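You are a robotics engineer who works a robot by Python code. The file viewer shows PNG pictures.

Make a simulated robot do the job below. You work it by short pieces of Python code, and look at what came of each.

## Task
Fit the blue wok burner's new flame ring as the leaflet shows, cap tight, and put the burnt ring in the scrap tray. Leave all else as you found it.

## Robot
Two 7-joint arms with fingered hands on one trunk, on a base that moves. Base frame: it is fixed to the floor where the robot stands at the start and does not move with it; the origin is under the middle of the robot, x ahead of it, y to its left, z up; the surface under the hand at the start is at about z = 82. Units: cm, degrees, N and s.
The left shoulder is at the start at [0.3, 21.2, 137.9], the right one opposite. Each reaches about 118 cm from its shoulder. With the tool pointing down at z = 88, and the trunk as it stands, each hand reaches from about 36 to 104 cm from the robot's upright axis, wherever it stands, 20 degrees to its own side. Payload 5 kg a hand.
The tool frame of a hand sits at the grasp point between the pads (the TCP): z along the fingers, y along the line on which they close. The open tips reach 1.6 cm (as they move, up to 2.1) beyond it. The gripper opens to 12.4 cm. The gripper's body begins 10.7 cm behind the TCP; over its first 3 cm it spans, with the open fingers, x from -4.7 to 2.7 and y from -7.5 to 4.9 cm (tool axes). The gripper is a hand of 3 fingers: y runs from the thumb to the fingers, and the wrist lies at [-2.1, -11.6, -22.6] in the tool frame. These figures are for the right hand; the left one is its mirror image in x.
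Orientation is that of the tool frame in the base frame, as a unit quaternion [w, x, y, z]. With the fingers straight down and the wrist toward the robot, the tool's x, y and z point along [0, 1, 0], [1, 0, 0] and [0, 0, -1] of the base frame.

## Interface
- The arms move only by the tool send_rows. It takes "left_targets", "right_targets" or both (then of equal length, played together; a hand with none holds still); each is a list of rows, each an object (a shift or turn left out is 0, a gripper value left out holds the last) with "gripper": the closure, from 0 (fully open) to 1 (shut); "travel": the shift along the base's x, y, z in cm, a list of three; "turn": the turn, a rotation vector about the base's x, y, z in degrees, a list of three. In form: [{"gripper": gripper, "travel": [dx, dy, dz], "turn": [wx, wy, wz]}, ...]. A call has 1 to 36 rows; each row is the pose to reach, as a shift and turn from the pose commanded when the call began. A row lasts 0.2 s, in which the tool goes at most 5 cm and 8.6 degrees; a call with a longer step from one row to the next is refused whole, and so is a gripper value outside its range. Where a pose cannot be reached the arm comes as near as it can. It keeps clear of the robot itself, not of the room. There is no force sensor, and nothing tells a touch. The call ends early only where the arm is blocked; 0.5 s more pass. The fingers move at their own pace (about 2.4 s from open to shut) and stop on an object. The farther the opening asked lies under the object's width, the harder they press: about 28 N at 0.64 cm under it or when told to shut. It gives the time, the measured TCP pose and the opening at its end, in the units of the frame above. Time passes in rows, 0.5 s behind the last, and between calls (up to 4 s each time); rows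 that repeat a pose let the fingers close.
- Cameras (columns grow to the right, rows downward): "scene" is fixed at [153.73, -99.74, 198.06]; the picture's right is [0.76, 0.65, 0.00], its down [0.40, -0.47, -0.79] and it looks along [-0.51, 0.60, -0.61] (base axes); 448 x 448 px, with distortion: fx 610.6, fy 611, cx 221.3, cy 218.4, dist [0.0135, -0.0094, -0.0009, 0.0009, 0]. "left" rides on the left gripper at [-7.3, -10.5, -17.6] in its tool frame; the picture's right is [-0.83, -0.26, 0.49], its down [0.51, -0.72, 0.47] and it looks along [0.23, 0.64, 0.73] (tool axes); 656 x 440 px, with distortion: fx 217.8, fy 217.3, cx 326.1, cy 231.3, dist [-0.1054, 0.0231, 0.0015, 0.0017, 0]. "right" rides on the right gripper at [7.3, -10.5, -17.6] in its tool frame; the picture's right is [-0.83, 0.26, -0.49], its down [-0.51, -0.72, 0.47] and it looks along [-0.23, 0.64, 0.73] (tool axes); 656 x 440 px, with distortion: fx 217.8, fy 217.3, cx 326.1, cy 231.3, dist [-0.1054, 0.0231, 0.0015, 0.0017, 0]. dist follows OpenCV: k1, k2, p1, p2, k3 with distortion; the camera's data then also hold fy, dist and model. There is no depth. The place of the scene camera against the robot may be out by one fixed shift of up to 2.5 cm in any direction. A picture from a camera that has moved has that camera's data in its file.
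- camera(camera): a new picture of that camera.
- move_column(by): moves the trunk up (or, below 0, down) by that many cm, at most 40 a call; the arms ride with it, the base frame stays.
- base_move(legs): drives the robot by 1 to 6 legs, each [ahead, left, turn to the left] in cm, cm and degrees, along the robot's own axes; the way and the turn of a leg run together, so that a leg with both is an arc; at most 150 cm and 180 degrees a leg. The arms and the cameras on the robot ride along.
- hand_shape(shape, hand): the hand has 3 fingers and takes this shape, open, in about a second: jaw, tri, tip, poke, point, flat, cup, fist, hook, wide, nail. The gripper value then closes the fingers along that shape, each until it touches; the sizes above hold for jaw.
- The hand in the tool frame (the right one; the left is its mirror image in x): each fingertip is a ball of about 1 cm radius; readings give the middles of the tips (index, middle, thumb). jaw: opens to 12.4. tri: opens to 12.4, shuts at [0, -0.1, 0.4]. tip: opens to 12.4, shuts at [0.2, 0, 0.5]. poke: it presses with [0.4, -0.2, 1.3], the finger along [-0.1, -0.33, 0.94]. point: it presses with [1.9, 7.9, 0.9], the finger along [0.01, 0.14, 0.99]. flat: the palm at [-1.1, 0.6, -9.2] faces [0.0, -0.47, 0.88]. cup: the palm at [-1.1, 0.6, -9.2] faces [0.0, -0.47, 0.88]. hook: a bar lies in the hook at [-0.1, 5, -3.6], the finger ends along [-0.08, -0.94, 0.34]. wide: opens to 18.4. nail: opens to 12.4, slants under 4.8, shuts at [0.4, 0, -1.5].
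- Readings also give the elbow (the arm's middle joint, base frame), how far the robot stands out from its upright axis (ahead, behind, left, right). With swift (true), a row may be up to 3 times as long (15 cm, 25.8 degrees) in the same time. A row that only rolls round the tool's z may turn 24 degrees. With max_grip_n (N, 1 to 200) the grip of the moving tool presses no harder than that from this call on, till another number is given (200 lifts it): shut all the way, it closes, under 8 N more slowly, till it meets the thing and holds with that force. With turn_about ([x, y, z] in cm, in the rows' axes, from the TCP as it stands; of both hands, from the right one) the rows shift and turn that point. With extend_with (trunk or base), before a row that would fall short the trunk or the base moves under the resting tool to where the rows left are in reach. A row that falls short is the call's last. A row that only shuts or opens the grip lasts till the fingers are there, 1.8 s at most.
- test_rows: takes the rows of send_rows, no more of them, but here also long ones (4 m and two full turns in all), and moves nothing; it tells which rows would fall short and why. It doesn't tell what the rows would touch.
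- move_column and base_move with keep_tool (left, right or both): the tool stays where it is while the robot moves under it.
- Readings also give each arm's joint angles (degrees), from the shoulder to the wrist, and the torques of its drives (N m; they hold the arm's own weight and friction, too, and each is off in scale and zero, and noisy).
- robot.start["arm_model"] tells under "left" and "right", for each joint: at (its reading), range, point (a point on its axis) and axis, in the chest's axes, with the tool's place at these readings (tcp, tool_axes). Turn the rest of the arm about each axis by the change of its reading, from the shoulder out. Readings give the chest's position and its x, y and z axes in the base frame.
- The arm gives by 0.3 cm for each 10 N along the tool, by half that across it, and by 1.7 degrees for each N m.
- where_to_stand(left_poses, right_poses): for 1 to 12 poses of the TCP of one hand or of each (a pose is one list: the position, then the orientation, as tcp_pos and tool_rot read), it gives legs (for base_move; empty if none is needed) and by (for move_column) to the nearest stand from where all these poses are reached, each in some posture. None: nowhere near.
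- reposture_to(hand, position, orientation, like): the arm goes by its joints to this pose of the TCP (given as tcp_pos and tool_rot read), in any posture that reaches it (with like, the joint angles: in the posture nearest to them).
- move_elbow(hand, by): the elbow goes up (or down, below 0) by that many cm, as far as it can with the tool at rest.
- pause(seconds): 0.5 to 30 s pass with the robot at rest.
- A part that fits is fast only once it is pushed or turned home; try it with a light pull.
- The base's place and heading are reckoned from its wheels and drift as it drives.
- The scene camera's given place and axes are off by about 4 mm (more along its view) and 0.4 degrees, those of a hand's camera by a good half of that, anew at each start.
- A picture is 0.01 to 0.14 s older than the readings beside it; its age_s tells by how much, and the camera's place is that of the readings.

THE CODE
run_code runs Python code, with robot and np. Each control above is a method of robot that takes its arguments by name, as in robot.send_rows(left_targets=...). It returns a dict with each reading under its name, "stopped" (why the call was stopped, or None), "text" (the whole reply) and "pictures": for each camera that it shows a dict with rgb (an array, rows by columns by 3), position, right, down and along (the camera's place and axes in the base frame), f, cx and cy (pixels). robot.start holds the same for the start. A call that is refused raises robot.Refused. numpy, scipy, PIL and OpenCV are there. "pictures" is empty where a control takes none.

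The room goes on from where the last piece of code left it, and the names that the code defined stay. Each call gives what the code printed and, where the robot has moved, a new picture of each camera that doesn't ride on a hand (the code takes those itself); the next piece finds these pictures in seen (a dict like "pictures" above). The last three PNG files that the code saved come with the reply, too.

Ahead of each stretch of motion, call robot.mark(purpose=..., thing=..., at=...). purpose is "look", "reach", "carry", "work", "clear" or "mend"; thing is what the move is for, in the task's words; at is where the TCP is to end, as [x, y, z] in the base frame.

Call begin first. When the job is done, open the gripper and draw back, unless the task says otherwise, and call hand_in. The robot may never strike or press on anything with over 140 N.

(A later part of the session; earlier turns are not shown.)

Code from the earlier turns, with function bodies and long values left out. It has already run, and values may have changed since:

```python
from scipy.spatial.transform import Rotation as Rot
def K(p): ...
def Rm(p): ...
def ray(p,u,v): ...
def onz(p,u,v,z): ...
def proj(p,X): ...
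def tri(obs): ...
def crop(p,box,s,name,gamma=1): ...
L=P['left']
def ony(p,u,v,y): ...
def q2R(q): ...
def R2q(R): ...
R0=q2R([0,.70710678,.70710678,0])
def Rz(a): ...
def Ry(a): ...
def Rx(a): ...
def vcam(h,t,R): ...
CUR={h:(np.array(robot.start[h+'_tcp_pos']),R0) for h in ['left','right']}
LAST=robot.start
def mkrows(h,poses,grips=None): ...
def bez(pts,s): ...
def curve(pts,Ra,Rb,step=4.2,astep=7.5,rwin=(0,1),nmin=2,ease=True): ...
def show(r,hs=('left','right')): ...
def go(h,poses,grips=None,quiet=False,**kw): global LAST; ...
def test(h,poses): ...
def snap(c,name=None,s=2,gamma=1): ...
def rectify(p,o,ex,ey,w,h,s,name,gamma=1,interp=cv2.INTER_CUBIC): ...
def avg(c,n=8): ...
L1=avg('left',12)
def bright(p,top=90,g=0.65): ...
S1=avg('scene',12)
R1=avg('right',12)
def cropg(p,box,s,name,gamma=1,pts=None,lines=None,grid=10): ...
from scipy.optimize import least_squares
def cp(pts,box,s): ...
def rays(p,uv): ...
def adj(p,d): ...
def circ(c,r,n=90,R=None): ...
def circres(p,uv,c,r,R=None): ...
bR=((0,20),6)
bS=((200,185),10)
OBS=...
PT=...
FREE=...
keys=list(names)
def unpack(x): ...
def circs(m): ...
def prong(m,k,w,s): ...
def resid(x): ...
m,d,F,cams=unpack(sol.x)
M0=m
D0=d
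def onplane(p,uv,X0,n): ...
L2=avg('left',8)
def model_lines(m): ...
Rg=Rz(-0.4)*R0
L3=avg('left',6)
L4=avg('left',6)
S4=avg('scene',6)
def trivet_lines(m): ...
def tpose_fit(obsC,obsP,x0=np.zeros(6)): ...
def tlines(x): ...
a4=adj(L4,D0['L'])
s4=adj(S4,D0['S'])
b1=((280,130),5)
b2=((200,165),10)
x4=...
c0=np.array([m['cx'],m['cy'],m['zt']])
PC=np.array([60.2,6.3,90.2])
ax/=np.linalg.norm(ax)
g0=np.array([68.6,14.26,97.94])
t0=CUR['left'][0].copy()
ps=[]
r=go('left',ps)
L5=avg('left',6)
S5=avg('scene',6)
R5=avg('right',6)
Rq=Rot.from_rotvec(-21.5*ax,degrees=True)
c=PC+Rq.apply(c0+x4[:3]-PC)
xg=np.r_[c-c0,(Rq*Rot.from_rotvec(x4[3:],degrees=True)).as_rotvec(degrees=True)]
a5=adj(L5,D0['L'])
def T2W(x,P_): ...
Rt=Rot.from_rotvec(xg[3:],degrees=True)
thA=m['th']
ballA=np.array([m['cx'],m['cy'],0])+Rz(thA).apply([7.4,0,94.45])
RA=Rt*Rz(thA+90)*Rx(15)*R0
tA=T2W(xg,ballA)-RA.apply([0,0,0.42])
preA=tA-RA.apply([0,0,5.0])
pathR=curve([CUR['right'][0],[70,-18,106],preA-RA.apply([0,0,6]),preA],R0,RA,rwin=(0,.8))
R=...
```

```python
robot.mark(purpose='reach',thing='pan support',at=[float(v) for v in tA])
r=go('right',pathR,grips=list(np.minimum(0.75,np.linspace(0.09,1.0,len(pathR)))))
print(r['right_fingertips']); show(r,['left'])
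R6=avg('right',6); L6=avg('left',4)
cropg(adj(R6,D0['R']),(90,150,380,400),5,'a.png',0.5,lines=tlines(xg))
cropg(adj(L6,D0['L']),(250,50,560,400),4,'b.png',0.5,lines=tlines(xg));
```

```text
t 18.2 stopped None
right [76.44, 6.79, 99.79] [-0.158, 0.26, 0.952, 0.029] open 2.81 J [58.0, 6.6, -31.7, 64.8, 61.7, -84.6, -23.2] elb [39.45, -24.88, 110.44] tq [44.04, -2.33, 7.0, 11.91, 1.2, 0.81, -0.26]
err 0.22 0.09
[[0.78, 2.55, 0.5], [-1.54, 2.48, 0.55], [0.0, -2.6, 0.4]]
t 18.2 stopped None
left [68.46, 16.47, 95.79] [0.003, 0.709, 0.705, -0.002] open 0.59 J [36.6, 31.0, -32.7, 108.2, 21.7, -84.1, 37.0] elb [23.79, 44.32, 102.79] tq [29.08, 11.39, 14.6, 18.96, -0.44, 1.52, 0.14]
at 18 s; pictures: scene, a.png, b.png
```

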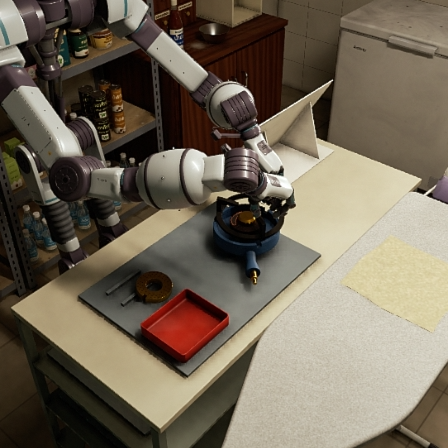

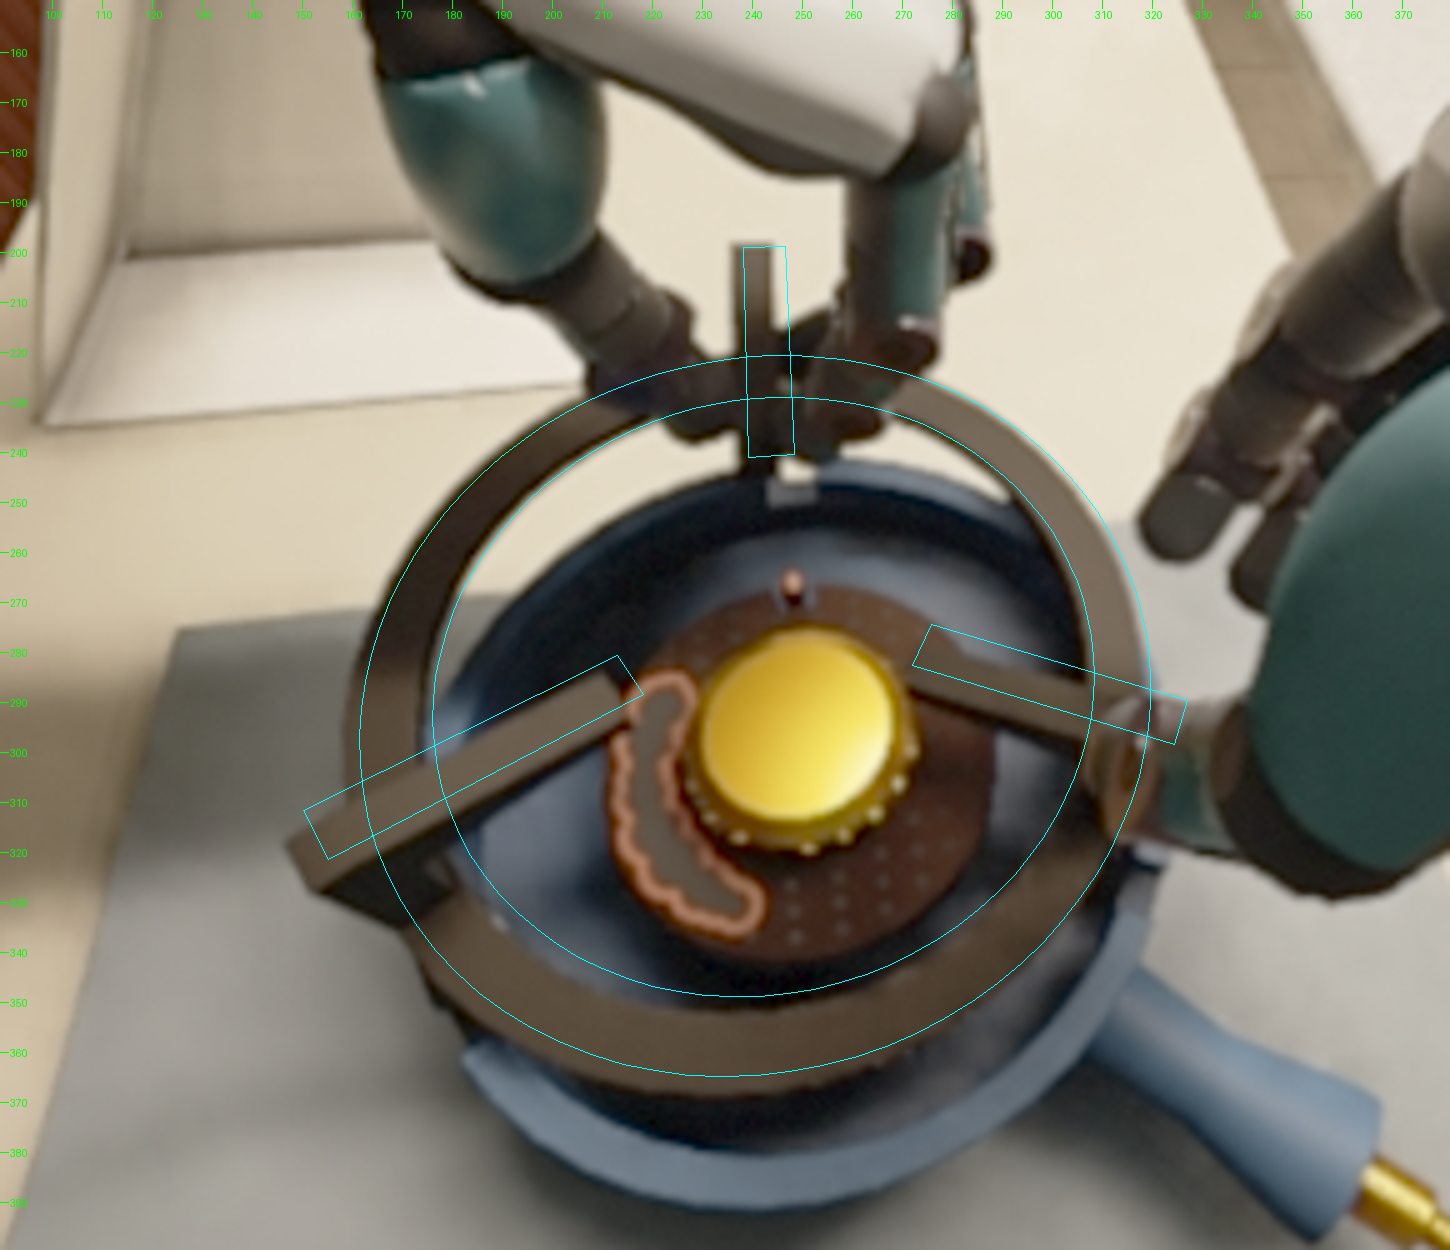

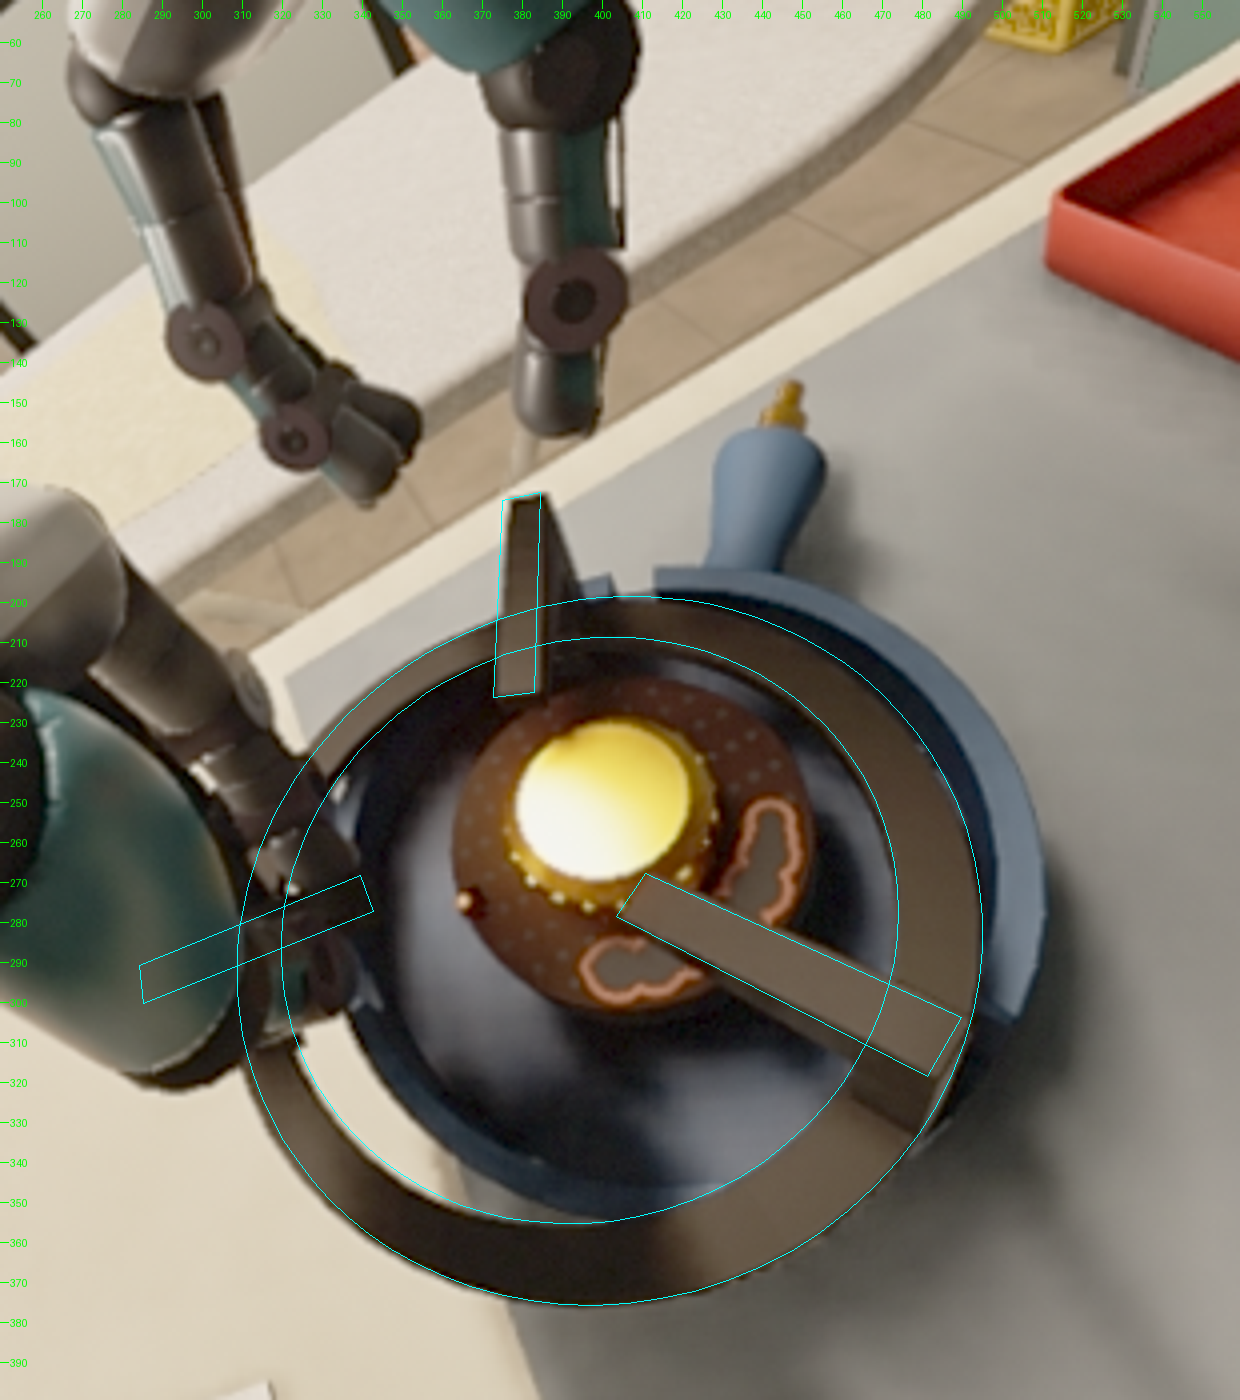

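```python
from scipy.ndimage import map_coordinates, gaussian_filter
b6=((90,150),5); b5=((280,150),5); b3=((280,130),5); bL2=((290,130),5)
PIC={'L':(L,'L',0),'L1':(L1,'L',0),'R':(R1,'R',0),'S':(S1,'S',0),'L2':(L2,'L',0),'L3':(L3,'L',0),'L5':(L5,'L',1),'R5':(R5,'R',1),'R6':(R6,'R',1),'S5':(S5,'S',1)}
OBS2=list(OBS)+[
('R6','to',cp([(580,410),(450,500),(375,620),(343,760),(430,975),(550,1062),(720,1094),(900,1045),(1020,950),(1120,560),(1040,450),(930,388)],*b6)),
('R6','ti',cp([(620,430),(500,520),(430,660),(520,950),(620,997),(740,1010),(880,975),(1000,880),(1075,640),(1040,525),(930,430)],*b6)),
('R6','ro',cp([(700,620),(620,720),(608,790),(660,910),(780,962),(900,925),(980,830),(995,750),(900,605)],*b6)),
('R6','cf',cp([(810,640),(735,662),(702,735),(730,800),(790,821),(860,795),(893,725),(870,662)],*b6)),
('R6','cg',cp([(694,786),(711,818),(739,838),(809,848),(843,836),(876,813),(898,783),(911,748)],*b6)),
('L5','to',cp([(300,388),(400,315),(700,253),(850,305),(980,420),(1065,590),(900,1020),(700,1122),(550,1130),(350,1070),(210,940)],*b5)),
('L5','ti',cp([(330,410),(420,352),(700,322),(830,385),(930,500),(968,650),(830,905),(700,1003),(550,1033),(380,990),(260,885)],*b5)),
('L5','ro',cp([(415,560),(450,450),(640,346),(760,368),(850,460),(868,560),(450,670),(520,735)],*b5)),
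('L5','cf',cp([(615,402),(680,425),(712,490),(680,568),(600,601),(525,575),(494,512),(525,440)],*b5)),
('L5','cg',cp([(484,538),(493,570),(515,600),(546,621),(585,632),(628,631),(706,592),(733,553),(739,482)],*b5)),
('R5','to',cp([(0,765),(200,757),(400,715),(550,625),(615,530),(50,97)],*bR)),
('R5','ti',cp([(0,690),(200,682),(400,632),(490,565)],*bR)),
('R5','ro',cp([(150,647),(300,628),(400,575),(425,520),(380,438),(250,362)],*bR)),
('R5','cg',cp([(97,477),(155,461),(183,437)],*bR)),
('L3','to',cp([(700,310),(850,372),(980,500),(1060,660),(950,1040),(800,1160),(600,1212),(400,1180),(250,1070),(330,415)],*b3)),
('L3','ro',cp([(560,474),(680,510),(755,600),(400,535),(525,912)],*b3)),
('L3','cg',cp([(612,588),(627,621),(629,657),(587,736),(552,763)],*b3))]
PT2=list(PT)+[('R6',(2,'i',-1),cp([(600,672)],*b6)),('R6',(2,'i',1),cp([(630,712)],*b6)),('R6',(2,'o',-1),cp([(288,850)],*b6)),('R6',(2,'o',1),cp([(315,893)],*b6)),
('R6',(1,'o',1),cp([(733,245)],*b6)),('R6',(1,'o',-1),cp([(773,244)],*b6)),('R6',(0,'i',1),cp([(928,645)],*b6)),('R6',(0,'i',-1),cp([(908,682)],*b6)),
('L5',(0,'o',1),cp([(484,123)],*b5)),('L5',(0,'o',-1),cp([(532,114)],*b5)),('L5',(0,'i',1),cp([(473,375)],*b5)),('L5',(0,'i',-1),cp([(524,370)],*b5)),
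('L5',(2,'i',1),cp([(663,597)],*b5)),('L5',(2,'i',-1),cp([(627,648)],*b5)),('L5',(2,'o',1),cp([(1058,780)],*b5)),('L5',(2,'o',-1),cp([(1018,850)],*b5)),
('R5',(0,'o',1),cp([(518,205)],*bR)),('R5',(0,'o',-1),cp([(540,243)],*bR)),
('S5',(2,'o',-1),cp([(177,316)],*b2)),('S5',(2,'o',1),cp([(171,337)],*b2)),('S5',(0,'o',-1),cp([(612,603)],*b2)),('S5',(0,'o',1),cp([(655,595)],*b2))]
FREE2=dict(FREE); FREE2['pin']=[('R6',cp([(793,582)],*b6)),('L5',cp([(430,626)],*b5)),('S5',cp([(572,473)],*b2))]
FREE2['mat']=FREE['mat']+[('R5',cp([(635,343)],*bR)),('L5',cp([(205,345)],*b5))]
FREE2['mat4']=[('R6',cp([(175,630)],*b6)),('S',cp([(163,157)],*bS))]
fk=list(FREE2); pk=list(PIC)
def unpack2(x):
    m=dict(zip(keys,x)); o=len(keys); d={'L':x[o:o+6],'R':x[o+6:o+12],'S':x[o+12:o+18]}; o+=18
    xt=x[o:o+6]; sh=x[o+6:o+8]; o+=8; e=x[o:o+6*len(pk)].reshape(-1,6); o+=6*len(pk); F=x[o:].reshape(-1,3)
    cams={k:adj(PIC[k][0],d[PIC[k][1]]+e[i]) for i,k in enumerate(pk)}
    return m,d,xt,sh,e,F,cams
def resid2(x):
    m,d,xt,sh,e,F,cams=unpack2(x); C=circs(m); r=[]; cc=np.array([m['cx'],m['cy'],m['zt']]); Rt=Rot.from_rotvec(xt[3:],degrees=True)
    for c,n,uv in OBS2:
        ce,rad,R=C[n]
        if PIC[c][2]:
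            if n in('to','ti'): ce=cc+xt[:3];R=Rt
            else: ce=np.array(ce)+[sh[0],sh[1],0]
        r+=list(circres(cams[c],uv,ce,rad,R)/0.6)
    for c,a,uv in PT2:
        X=prong(m,*a)
        if PIC[c][2]: X=cc+xt[:3]+Rt.apply(X-cc)
        r+=list((proj(cams[c],X)[0]-uv[0])/0.6)
    for k,X in zip(fk,F):
        for c,uv in FREE2[k]: r+=list((proj(cams[c],X)[0]-uv[0])/0.9)
    for c in 'LR': r+=list(d[c]/np.array([.2,.2,.3,.25,.25,.25]))
    r+=list(d['S']/np.array([1.3,1.3,1.3,.3,.3,.3])); r+=list(sh/0.1); r+=list((e/np.array([.04,.04,.04,.08,.08,.08])).ravel())
    return np.array(r)
F0=[tri([(PIC[c][0],*uv[0]) for c,uv in FREE2[k]])[0] for k in fk]
x0=np.r_[[M0[k] for k in keys],D0['L'],D0['R'],D0['S'],xg,0,0,np.zeros(6*len(pk)),np.ravel(F0)]
sol=least_squares(resid2,x0,loss='soft_l1',max_nfev=25); m1,d1,xt,sh,e,F,cams=unpack2(sol.x)
sd=np.sqrt(np.diag(np.linalg.inv(sol.jac.T@sol.jac)))
print({k:(round(float(v),2),round(float(s),2)) for (k,v),s in zip(m1.items(),sd)}); print(d1); print('xt',xt,'sh',sh); print(dict(zip(pk,e))); print(dict(zip(fk,F))); print(np.sqrt(np.mean(sol.fun**2)),np.abs(sol.fun).max())
```

```text
{'cx': (68.69, 0.14), 'cy': (8.57, 0.14), 'zt': (90.89, 0.22), 'Ro': (9.79, 0.04), 'Ri': (8.19, 0.03), 'th': (-30.45, 0.22), 'po': (9.79, 0.04), 'pz': (95.72, 0.22), 'pw': (1.09, 0.03), 'pi': (3.67, 0.02), 'piz': (94.57, 0.22), 'zr': (91.11, 0.22), 'rr': (4.83, 0.02), 'zb': (89.51, 0.23), 'zc': (93.17, 0.22), 'rcf': (2.17, 0.02), 'zg': (92.43, 0.22), 'rcg': (2.64, 0.02), 'nx': (62.74, 0.14), 'ny': (-23.11, 0.15), 'nz': (85.71, 0.26), 'ntx': (1.32, 1.42), 'nty': (5.78, 1.38), 'nri': (2.13, 0.03)}
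{'L': array([ 0.33, -0.21, -0.09,  0.23, -0.02, -0.  ]), 'R': array([ 0.21, -0.04,  0.24, -0.07,  0.04,  0.06]), 'S': array([-0.89, -1.25, -0.45, -0.1 , -0.29,  0.15])}
xt [-0.59  2.46  0.6   2.26  3.39 -0.02] sh [ 0.04 -0.01]
{'L': array([-0.  ,  0.03,  0.08, -0.02, -0.04,  0.04]), 'L1': array([ 0.  , -0.01, -0.01,  0.02,  0.04, -0.02]), 'R': array([-0.  , -0.  , -0.01,  0.04, -0.06,  0.02]), 'S': array([-0.  , -0.  ,  0.  ,  0.  , -0.02,  0.02]), 'L2': array([-0.,  0., -0., -0., -0.,  0.]), 'L3': array([ 0.01, -0.02, -0.  ,  0.04,  0.01, -0.01]), 'L5': array([-0.  , -0.01, -0.04, -0.02, -0.01, -0.  ]), 'R5': array([-0.  ,  0.02,  0.01, -0.05,  0.02, -0.05]), 'R6': array([ 0.01, -0.02,  0.  ,  0.  ,  0.04,  0.03]), 'S5': array([ 0.  ,  0.  , -0.  , -0.01,  0.  , -0.01])}
{'rib1a': array([ 54.08, -32.41,  84.21]), 'rib2a': array([ 60.13, -32.47,  84.05]), 'notch': array([ 63.59, -27.13,  85.61]), 'trayNL': array([ 71.1 , -19.25,  86.72]), 'trayFL': array([ 85.24, -19.43,  86.58]), 'trayNR': array([ 70.93, -35.64,  86.58]), 'noz': array([83.6 , -6.45, 86.89]), 'mat': array([88.46, 18.4 , 82.95]), 'pin': array([68.76, 13.13, 91.65]), 'mat4': array([48.76, 18.21, 83.55])}
0.9765073526752718 6.68751512637347
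at 18 s; pictures: none, as the robot has not moved
```

```python
m=m1;D=d1;c0=np.array([m['cx'],m['cy'],m['zt']])
Rt=Rot.from_rotvec(xt[3:],degrees=True); thA=m['th']
ballA=np.array([m['cx'],m['cy'],0])+Rz(thA).apply([7.4,0,94.5])
RA=Rt*Rz(thA+90)*Rx(15)*R0
tA=T2W(xt,ballA)-RA.apply([0,0,0.42])-np.array([0.1,0,0]); print(tA)
ps=[(tA-RA.apply([0,0,z]),RA) for z in (3.8,2.0,0.6,0,0,0)]
r=go('right',ps,grips=[.75,.75,.75,.77,1,1]); print(r['right_fingertips'],r['left_fingertips']); show(r,['left'])
R7=avg('right',4); L7=avg('left',4)
cropg(adj(R7,D['R']),(90,130,380,400),4,'a.png',0.5,lines=tlines(xt))
cropg(adj(L7,D['L']),(250,100,560,400),4,'b.png',0.5,lines=tlines(xt));
```

```text
[74.69  7.07 94.97]
t 20.8 stopped None
right [74.79, 7.06, 94.96] [-0.159, 0.26, 0.951, 0.046] open 0.5 J [53.7, 7.6, -32.3, 66.4, 62.6, -80.4, -25.1] elb [37.14, -25.41, 107.65] tq [42.71, -2.92, 6.76, 11.73, 1.59, 0.3, -0.38]
err 0.1 0.16
[[0.91, 1.12, 0.6], [-1.56, 1.16, 0.44], [0.07, -1.48, 0.33]] [[-1.04, 1.16, 0.5], [1.4, 1.2, 0.57], [-0.04, -1.52, 0.28]]
t 20.8 stopped None
left [68.45, 16.44, 95.76] [0.002, 0.71, 0.704, -0.001] open 0.6 J [36.7, 31.0, -32.7, 108.2, 21.7, -84.1, 37.0] elb [24.11, 44.09, 103.08] tq [30.37, 13.0, 15.88, 18.53, -0.86, 1.42, -0.06]
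at 21 s; pictures: scene, a.png, b.png
```

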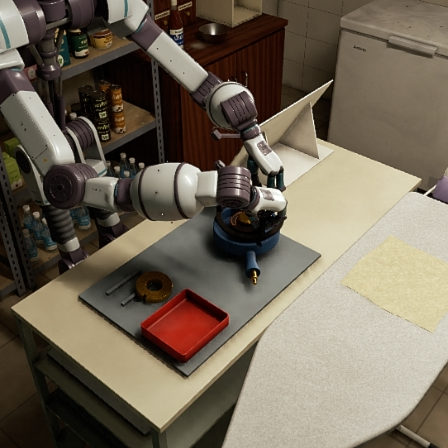

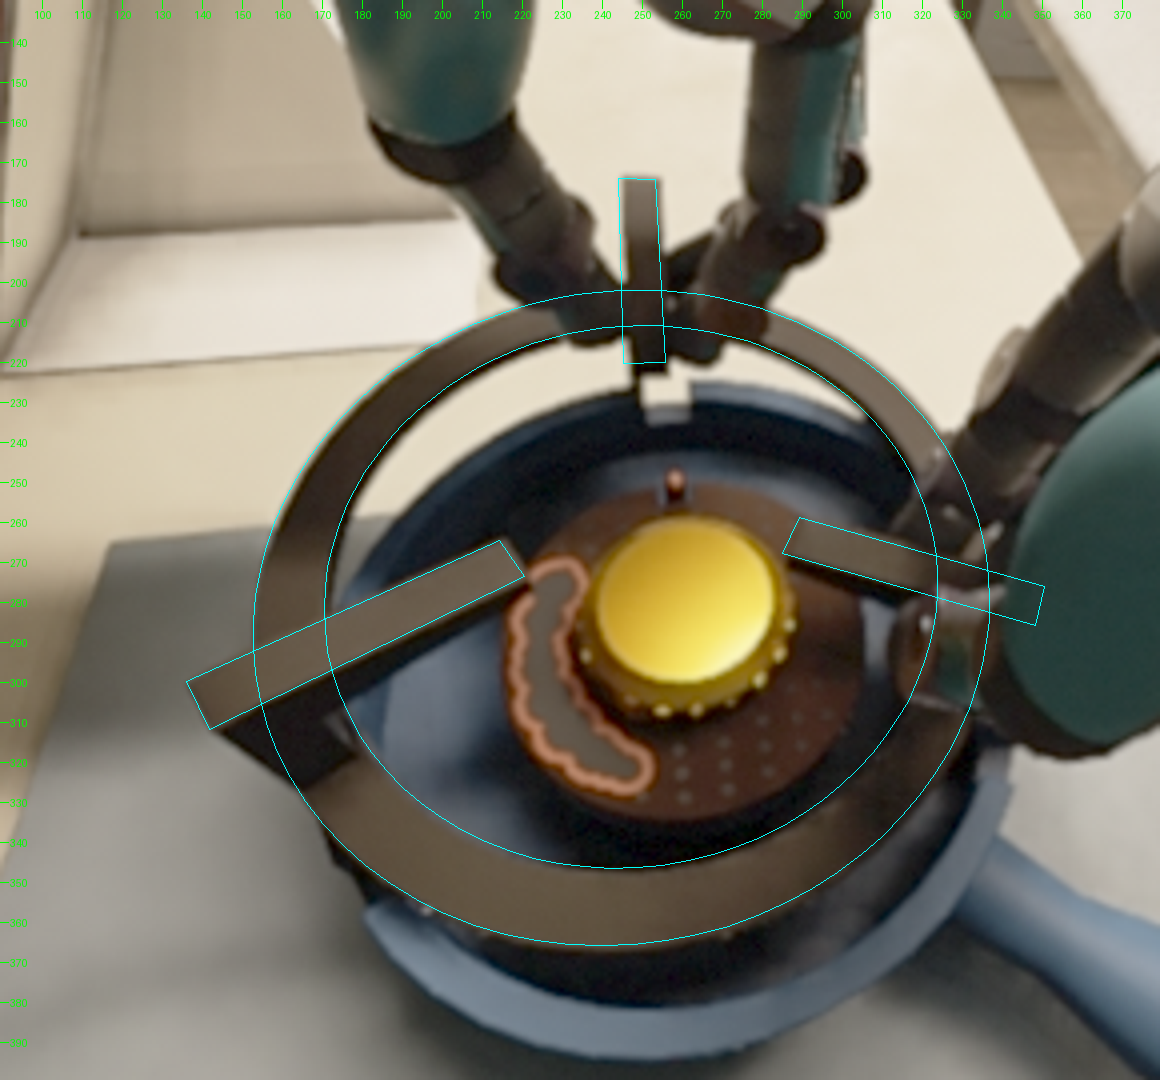

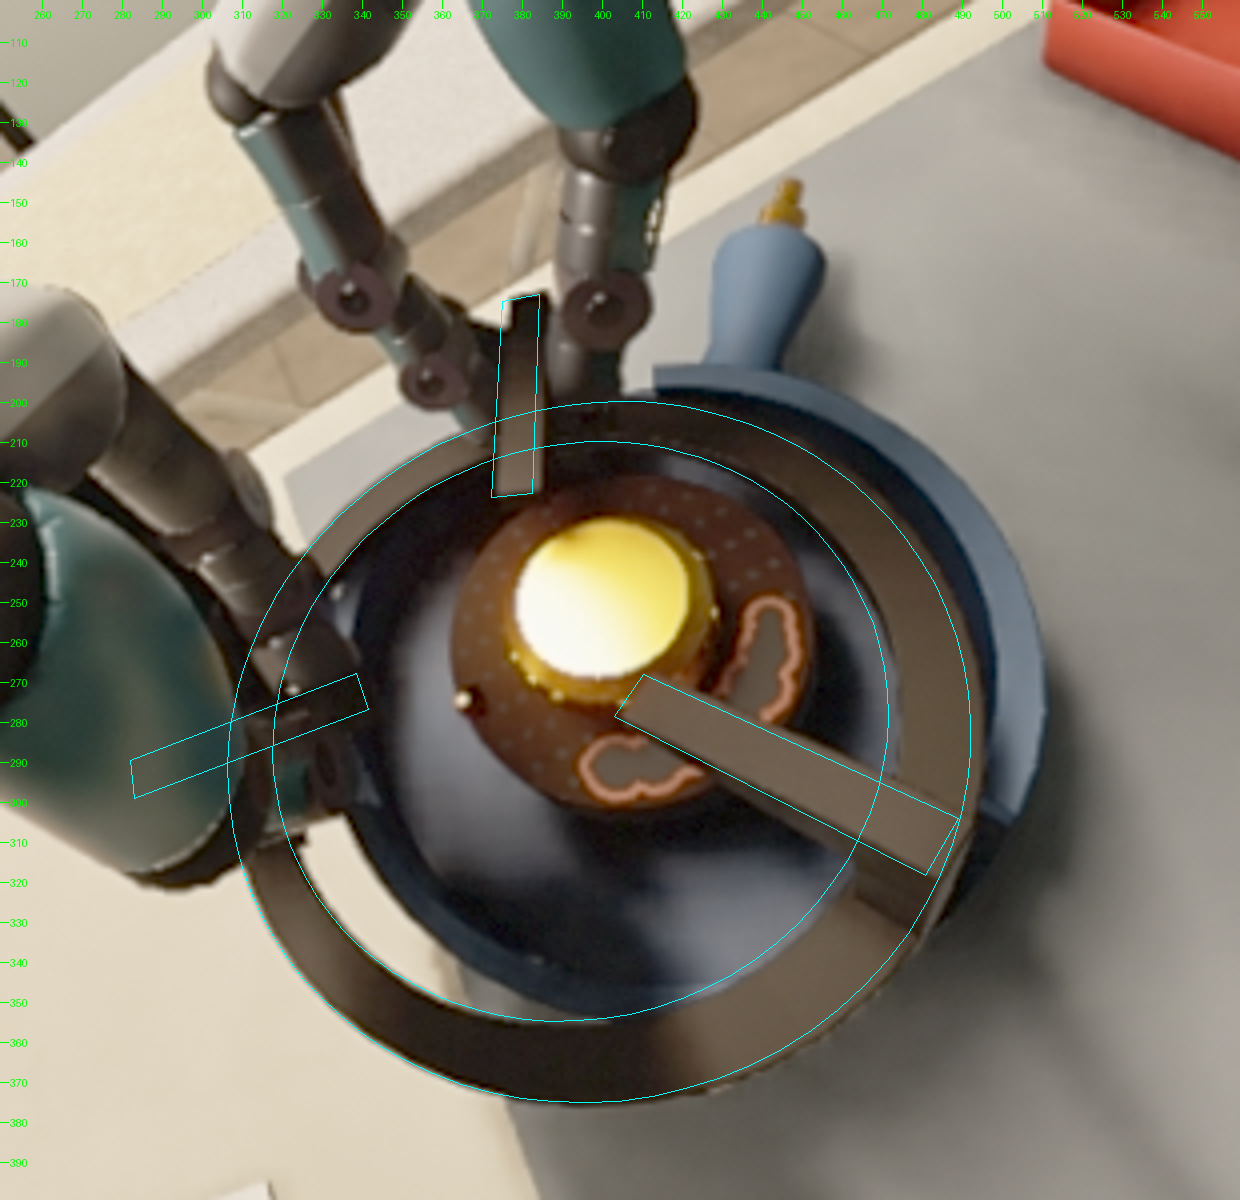

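```python
def go2(pl,pr,gl=None,gr=None,**kw):
    global LAST
    for i in range(0,len(pl),36):
        a,b=pl[i:i+36],pr[i:i+36]
        r=robot.send_rows(left_targets=mkrows('left',a,None if gl is None else gl[i:i+36]),right_targets=mkrows('right',b,None if gr is None else gr[i:i+36]),**kw); LAST=r
        show(r)
        for h,p in (('left',a),('right',b)):
            print(h,'err',np.array(r[h+'_tcp_pos'])-p[-1][0],(q2R(r[h+'_tool_rot'])*p[-1][1].inv()).as_rotvec(degrees=True),r[h+'_fingertips'])
            CUR[h]=(np.array(p[-1][0],float),p[-1][1])
        if r['stopped']:
            print(r['text'])
            for h in CUR: CUR[h]=(np.array(r[h+'_tcp_pos']),q2R(r[h+'_tool_rot']))
            break
    return r
def test2(pl,pr):
    print(robot.test_rows(left_targets=mkrows('left',pl),right_targets=mkrows('right',pr))['text'])
# hand poses in the support's frame
TC=c0+xt[:3]; TR=Rot.from_rotvec(xt[3:],degrees=True)
HT={h:(TR.inv().apply(CUR[h][0]-TC),TR.inv()*CUR[h][1]) for h in CUR}
def hands(poses): return [[(c+R.apply(HT[h][0]),R*HT[h][1]) for c,R in poses] for h in ('left','right')]
robot.mark(purpose='carry',thing='pan support',at=[float(v) for v in CUR['right'][0]+[0,0,2.5]])
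r=go2(*hands([(TC+[0,0,z],TR) for z in (0.3,0.9,1.6,2.2,2.5)]))
R8=avg('right',4); L8=avg('left',4)
x8=xt+[0,0,2.5,0,0,0]
cropg(adj(R8,D['R']),(90,130,380,400),4,'a.png',0.5,lines=tlines(x8))
cropg(adj(L8,D['L']),(250,100,560,400),4,'b.png',0.5,lines=tlines(x8));
```

```text
t 22.3 stopped None
left [68.43, 16.41, 98.22] [0.001, 0.711, 0.703, 0.001] open 0.54 J [38.2, 31.0, -32.3, 109.4, 22.6, -86.7, 36.7] elb [24.95, 44.23, 103.54] tq [33.39, 9.99, 18.24, 17.91, -1.18, 2.1, 0.09]
right [74.95, 7.11, 97.32] [-0.157, 0.259, 0.952, 0.047] open 0.38 J [54.6, 7.9, -32.0, 68.2, 62.7, -81.8, -23.4] elb [37.77, -25.77, 107.9] tq [44.68, -4.16, 7.06, 12.6, 2.39, 0.37, -0.19]
left err [ 0.01 -0.13  0.02] [-0.   -0.16 -0.25] [[-0.85, 0.97, 0.48], [1.55, 0.95, 0.43], [-0.07, -1.52, 0.38]]
right err [ 0.26  0.04 -0.15] [ 0.09 -0.3  -0.04] [[0.96, 1.19, 0.65], [-1.56, 1.16, 0.44], [0.05, -1.47, 0.45]]
at 22 s; pictures: scene, a.png, b.png
```

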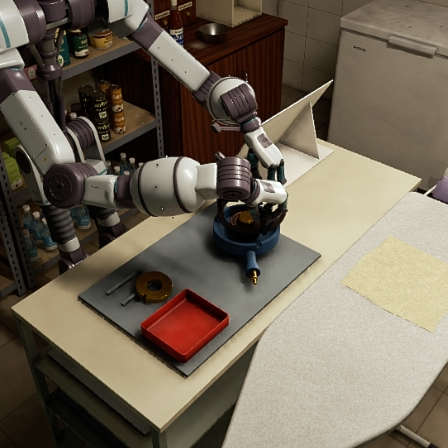

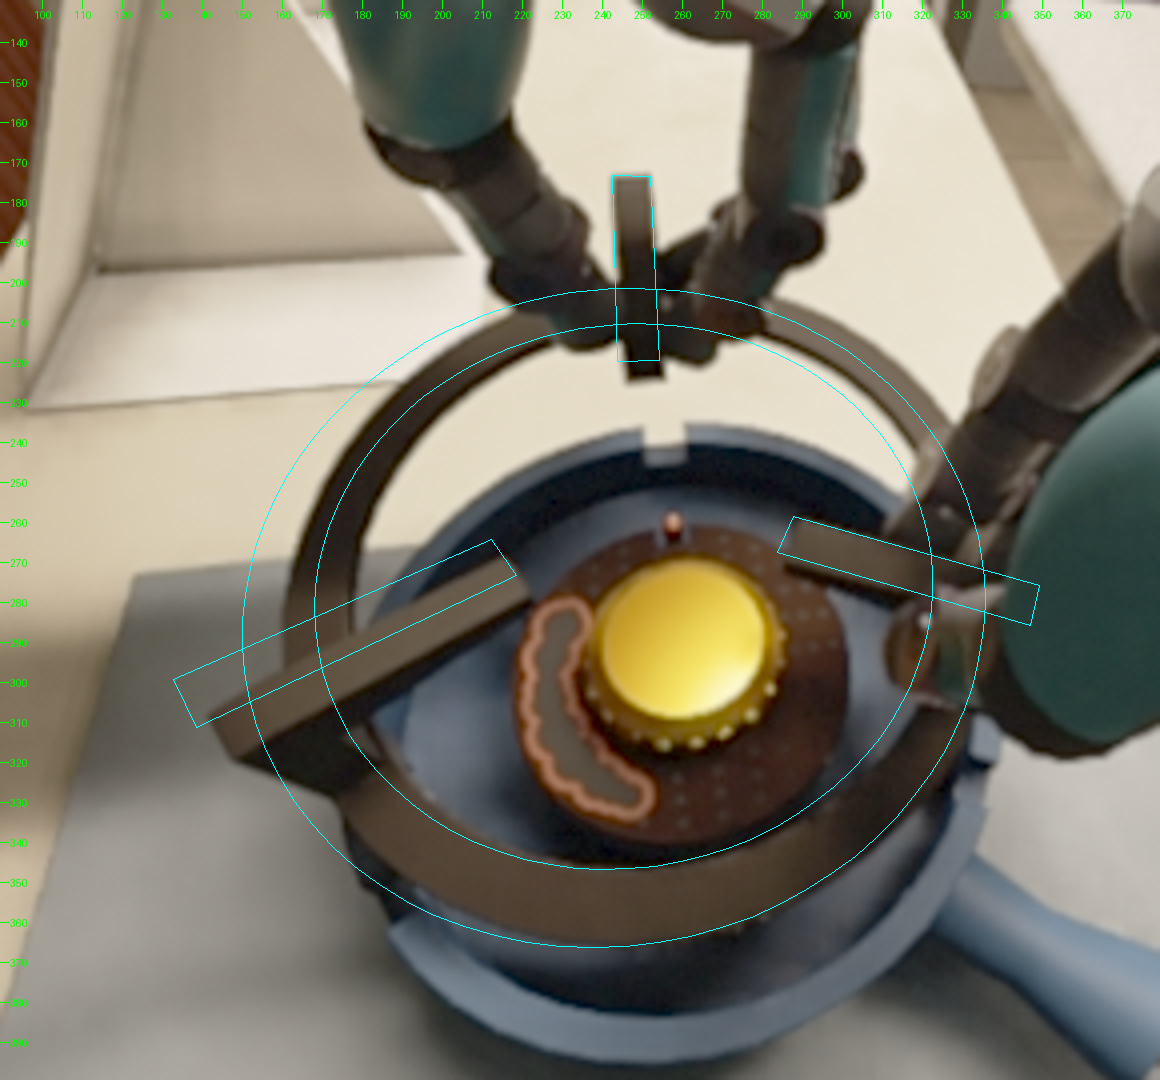

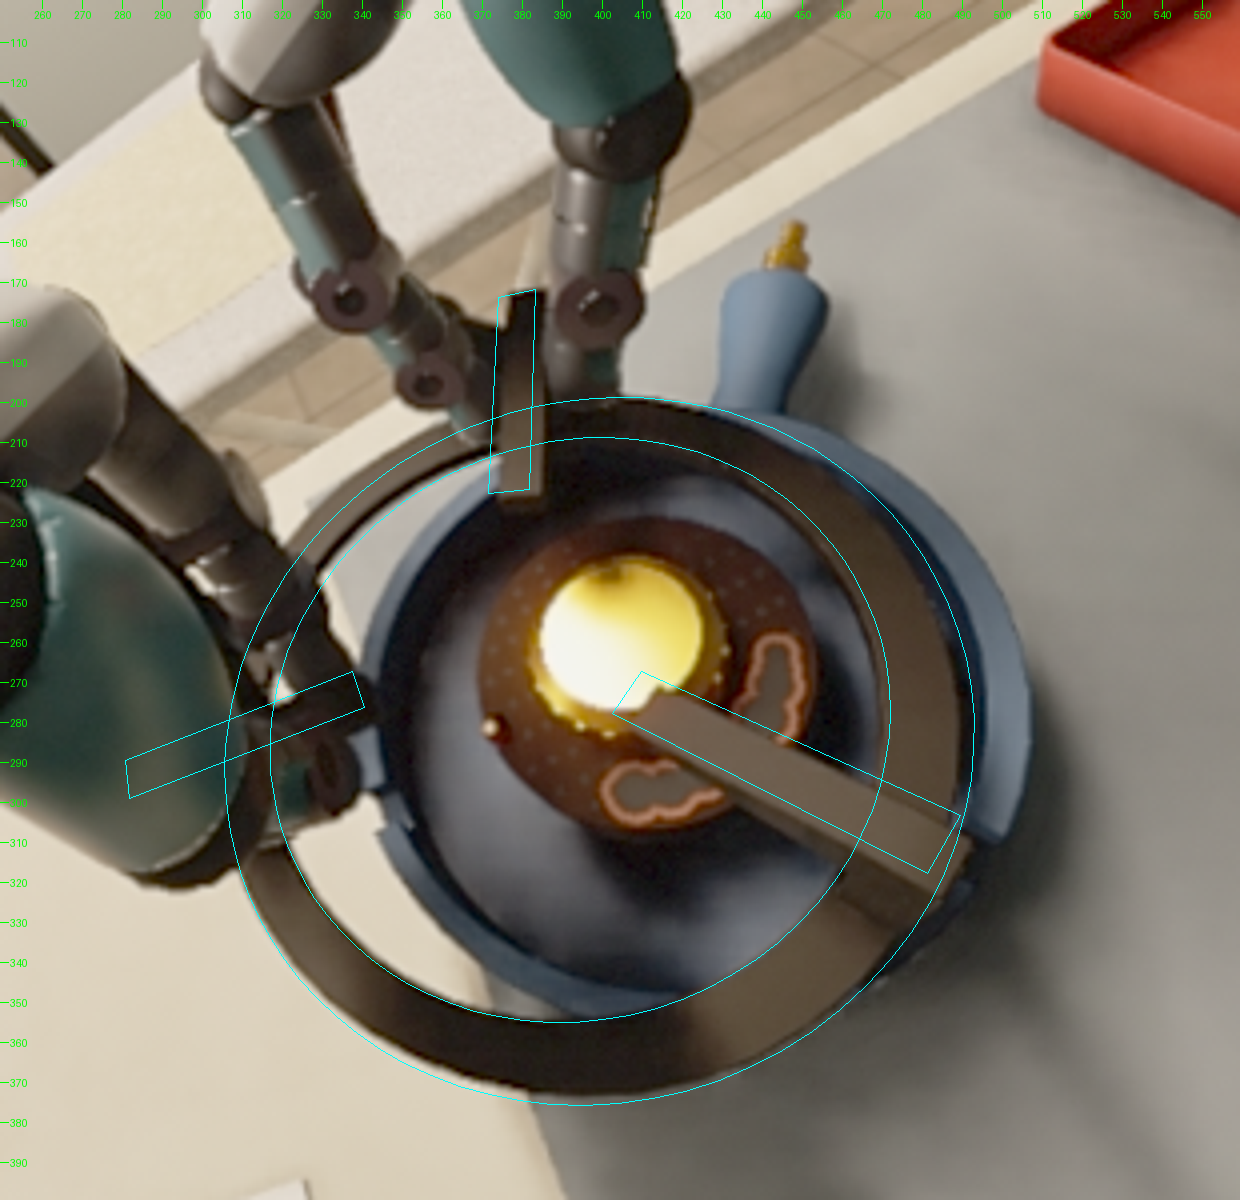

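```python
br=((90,130),4); bl=((250,100),4); ar=adj(R8,D['R']); al=adj(L8,D['L'])
x8=tpose_fit([(ar,'to',cp([(520,312),(400,378),(320,500),(284,630),(500,915),(630,942),(800,905),(800,303),(880,345),(950,415)],*br)),
(ar,'ti',cp([(450,810),(550,850),(660,865),(790,830),(880,765),(347,600)],*br)),
(al,'to',cp([(320,530),(400,450),(650,398),(800,445),(900,560),(958,750),(830,1000),(700,1078),(580,1095),(400,1050),(270,940)],*bl)),
(al,'ti',cp([(850,570),(878,720),(650,1003),(560,1018),(400,985),(295,870)],*bl))],
[(ar,(2,'o',-1),cp([(207,715)],*br)),(ar,(2,'o',1),cp([(232,758)],*br)),(ar,(2,'i',1),cp([(528,592)],*br)),
(al,(2,'i',1),cp([(662,688)],*bl)),(al,(2,'i',-1),cp([(633,728)],*bl)),(al,(2,'o',1),cp([(970,845)],*bl)),(al,(2,'o',-1),cp([(945,900)],*bl)),(al,(0,'o',1),cp([(510,297)],*bl)),(al,(0,'o',-1),cp([(547,290)],*bl))],x8)
for x in (xt,x8):
    for k in range(3):
        X=T2W(x,c0+Rz(m['th']+120*k).apply([9.3,0,-0.6])); print(k,X,np.hypot(*(X-c0)[:2]).round(2))
cropg(ar,(90,130,380,400),4,'a.png',0.5,lines=tlines(x8))
S8=avg('scene',6); cropg(adj(S8,D['S']),(200,165,290,275),10,'c.png',0.55);
```

```text
pose [-0.31  2.58  2.64  6.2  -2.5  -0.19] rms 1.6651639458090282
0 [76.06  6.35 90.23] 7.69
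1 [68.15 20.34 91.26] 11.79
2 [59.98  6.46 91.19] 8.96
0 [76.41  6.48 92.77] 8.0
1 [68.48 20.45 93.94] 11.89
2 [60.32  6.7  92.08] 8.58
at 22 s; pictures: a.png, c.png
```

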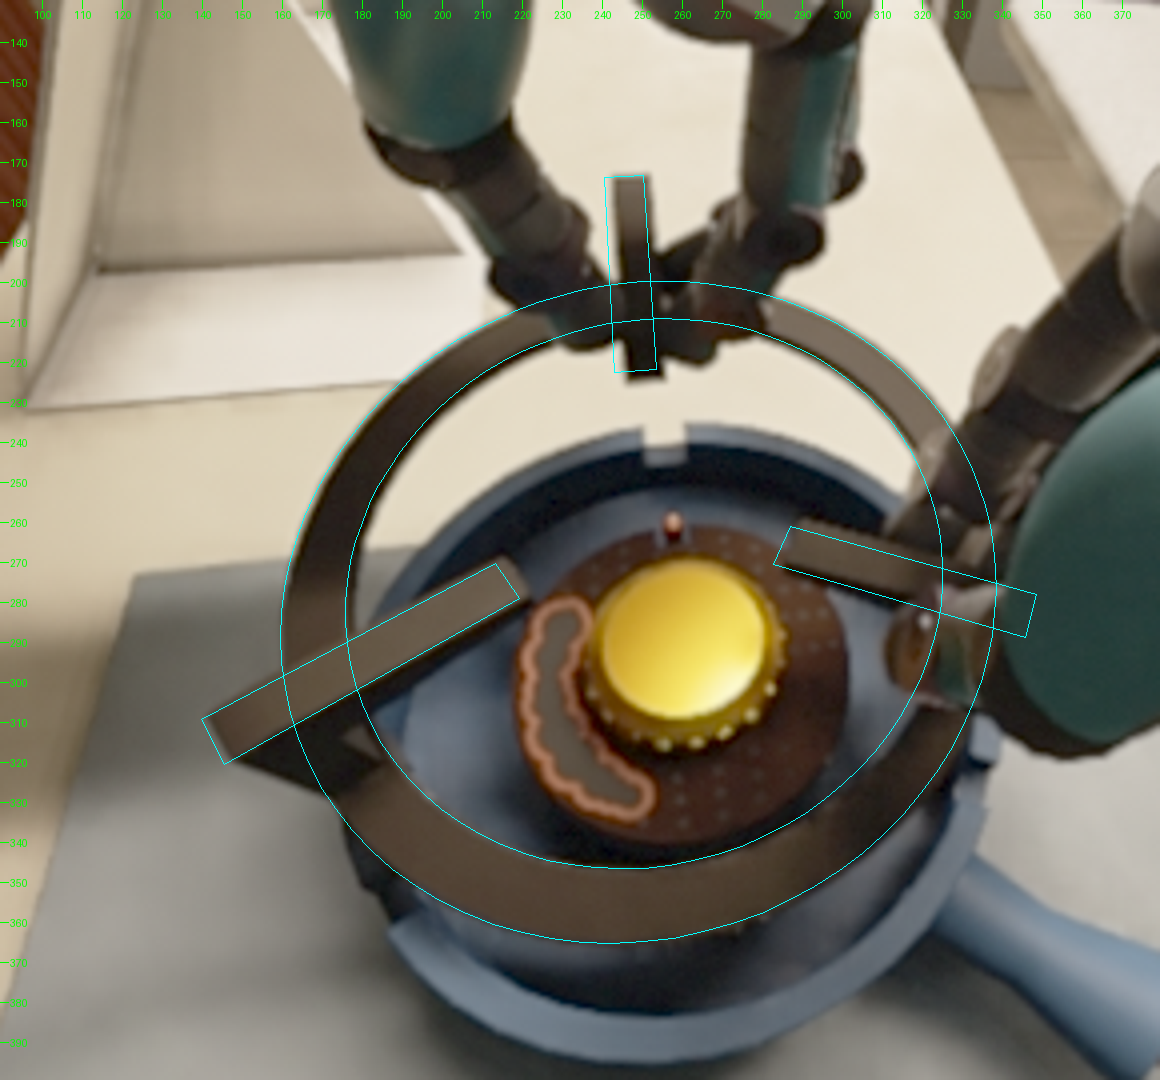

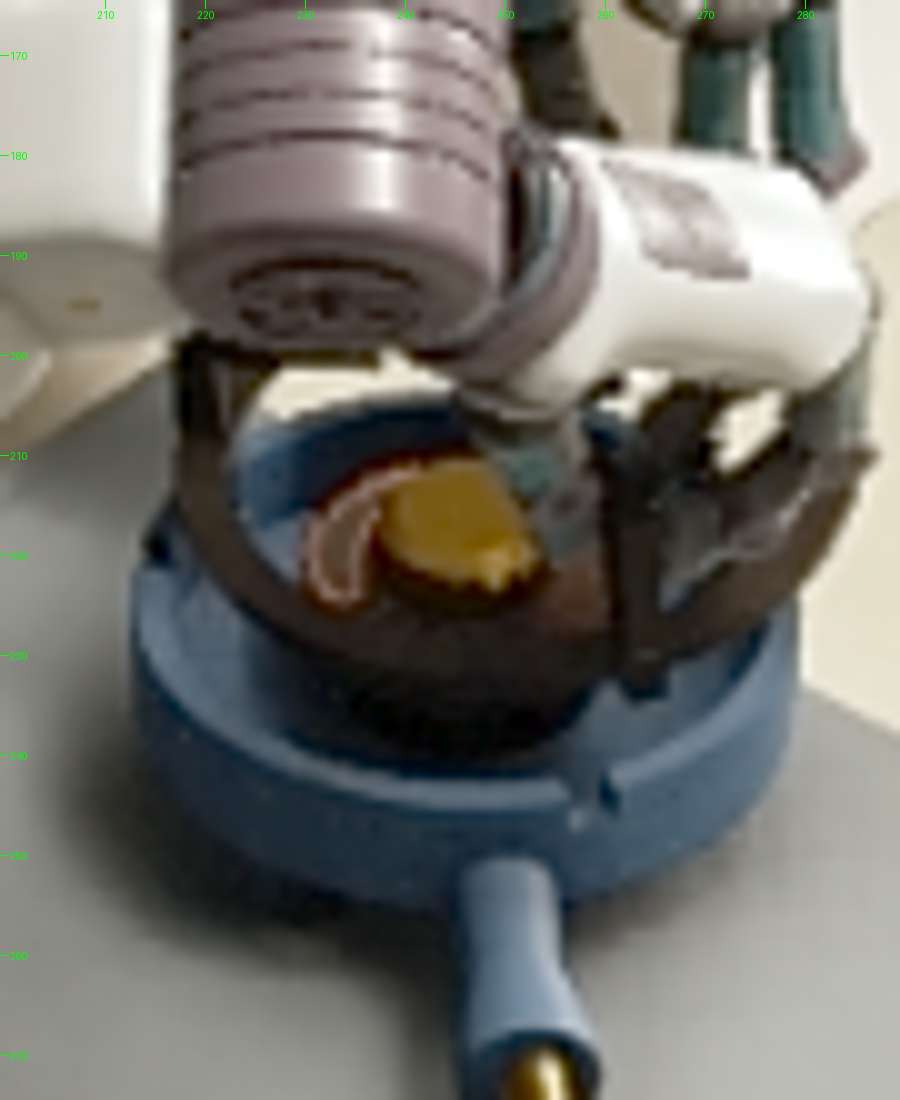

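```python
R9=avg('right',4)
print('change',np.abs(R9['f32']-R8['f32'])[280:370,130:260].mean(), robot.camera(camera='right')['t'] if 't' in robot.camera(camera='right') else '')
TC=c0+x8[:3]; TR=Rot.from_rotvec(x8[3:],degrees=True)
HT={h:(TR.inv().apply(CUR[h][0]-TC),TR.inv()*CUR[h][1]) for h in CUR}
TRd=Rot.from_rotvec([1.0,-1.7,0],degrees=True); TCd=np.array([51.5,-4.5,84.65])
tp=curve([TC,TC+[0,0,5],TC+[-4,-4,5.5],[50,-6,101],[51,-5,96],TCd+[0,0,1.8]],TR,TRd,step=2.4,rwin=(0,.5))
for c,R in tp: print(c,np.hypot(*(c-c0)[:2]).round(1))
test2(*hands(tp+[(TCd,TRd)]))
```

```text
change 1.2392664 
[68.25 11.02 94.76] 2.5
[67.24 10.05 96.52] 2.1
[65.75  8.63 97.5 ] 2.9
[64.14  7.11 98.07] 4.8
[62.49  5.57 98.42] 6.9
[60.82  4.01 98.59] 9.1
[59.15  2.46 98.6 ] 11.3
[57.47  0.91 98.44] 13.6
[55.82 -0.62 98.04] 15.8
[54.22 -2.08 97.32] 18.0
[52.8  -3.37 96.09] 19.9
[51.82 -4.26 94.25] 21.2
[51.4  -4.63 92.04] 21.8
[51.35 -4.66 89.76] 21.8
[51.44 -4.56 87.48] 21.7
[51.5  -4.5  86.45] 21.6
every row is in reach
left fingertips at the last pose, as now bent (base frame): [[52.6, 0.3, 88.5], [52.6, 2.8, 88.2], [50.0, 1.1, 88.4]]
right fingertips at the last pose, as now bent (base frame): [[57.5, -6.7, 88.5], [59.7, -7.9, 88.0], [57.0, -9.4, 88.6]]
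at 22 s; pictures: scene
```

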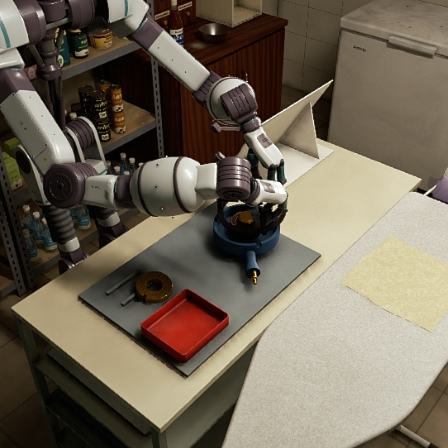

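```python
robot.mark(purpose='carry',thing='pan support',at=[float(v) for v in hands([(TCd,TRd)])[1][0][0]])
r=go2(*hands(tp))
R10=avg('right',4); L10=avg('left',4); S10=avg('scene',4)
x10=np.r_[tp[-1][0]-c0,TRd.as_rotvec(degrees=True)]
cropg(adj(R10,D['R']),(90,130,380,400),4,'a.png',0.5,lines=tlines(x10))
cropg(adj(L10,D['L']),(250,100,560,400),4,'b.png',0.5,lines=tlines(x10))
cropg(adj(S10,D['S']),(110,175,260,295),8,'c.png',0.55,lines=tlines(x10));
```

```text
t 26.0 stopped None
left [51.47, 1.33, 90.53] [0.026, 0.71, 0.703, -0.036] open 0.5 J [25.3, 25.4, -44.8, 123.9, 7.1, -90.2, 53.1] elb [16.88, 39.49, 96.84] tq [22.94, 4.54, 12.69, 21.64, -1.73, 1.48, 0.04]
right [57.91, -8.18, 90.63] [-0.155, 0.264, 0.952, 0.0] open 0.35 J [35.3, 29.1, -31.6, 98.8, 67.0, -83.4, -17.1] elb [23.52, -42.81, 101.63] tq [33.21, 8.16, 10.93, 10.74, 1.49, 0.63, -0.23]
left err [-0.13  0.04 -0.09] [ 0.18  0.01 -0.29] [[-0.78, 0.99, 0.4], [1.54, 1.09, 0.36], [-0.02, -1.62, 0.36]]
right err [ 0.03  0.01 -0.03] [0.02 0.11 0.13] [[0.96, 1.19, 0.65], [-1.56, 1.16, 0.44], [0.11, -1.55, 0.42]]
at 26 s; pictures: scene, a.png, b.png, c.png
```

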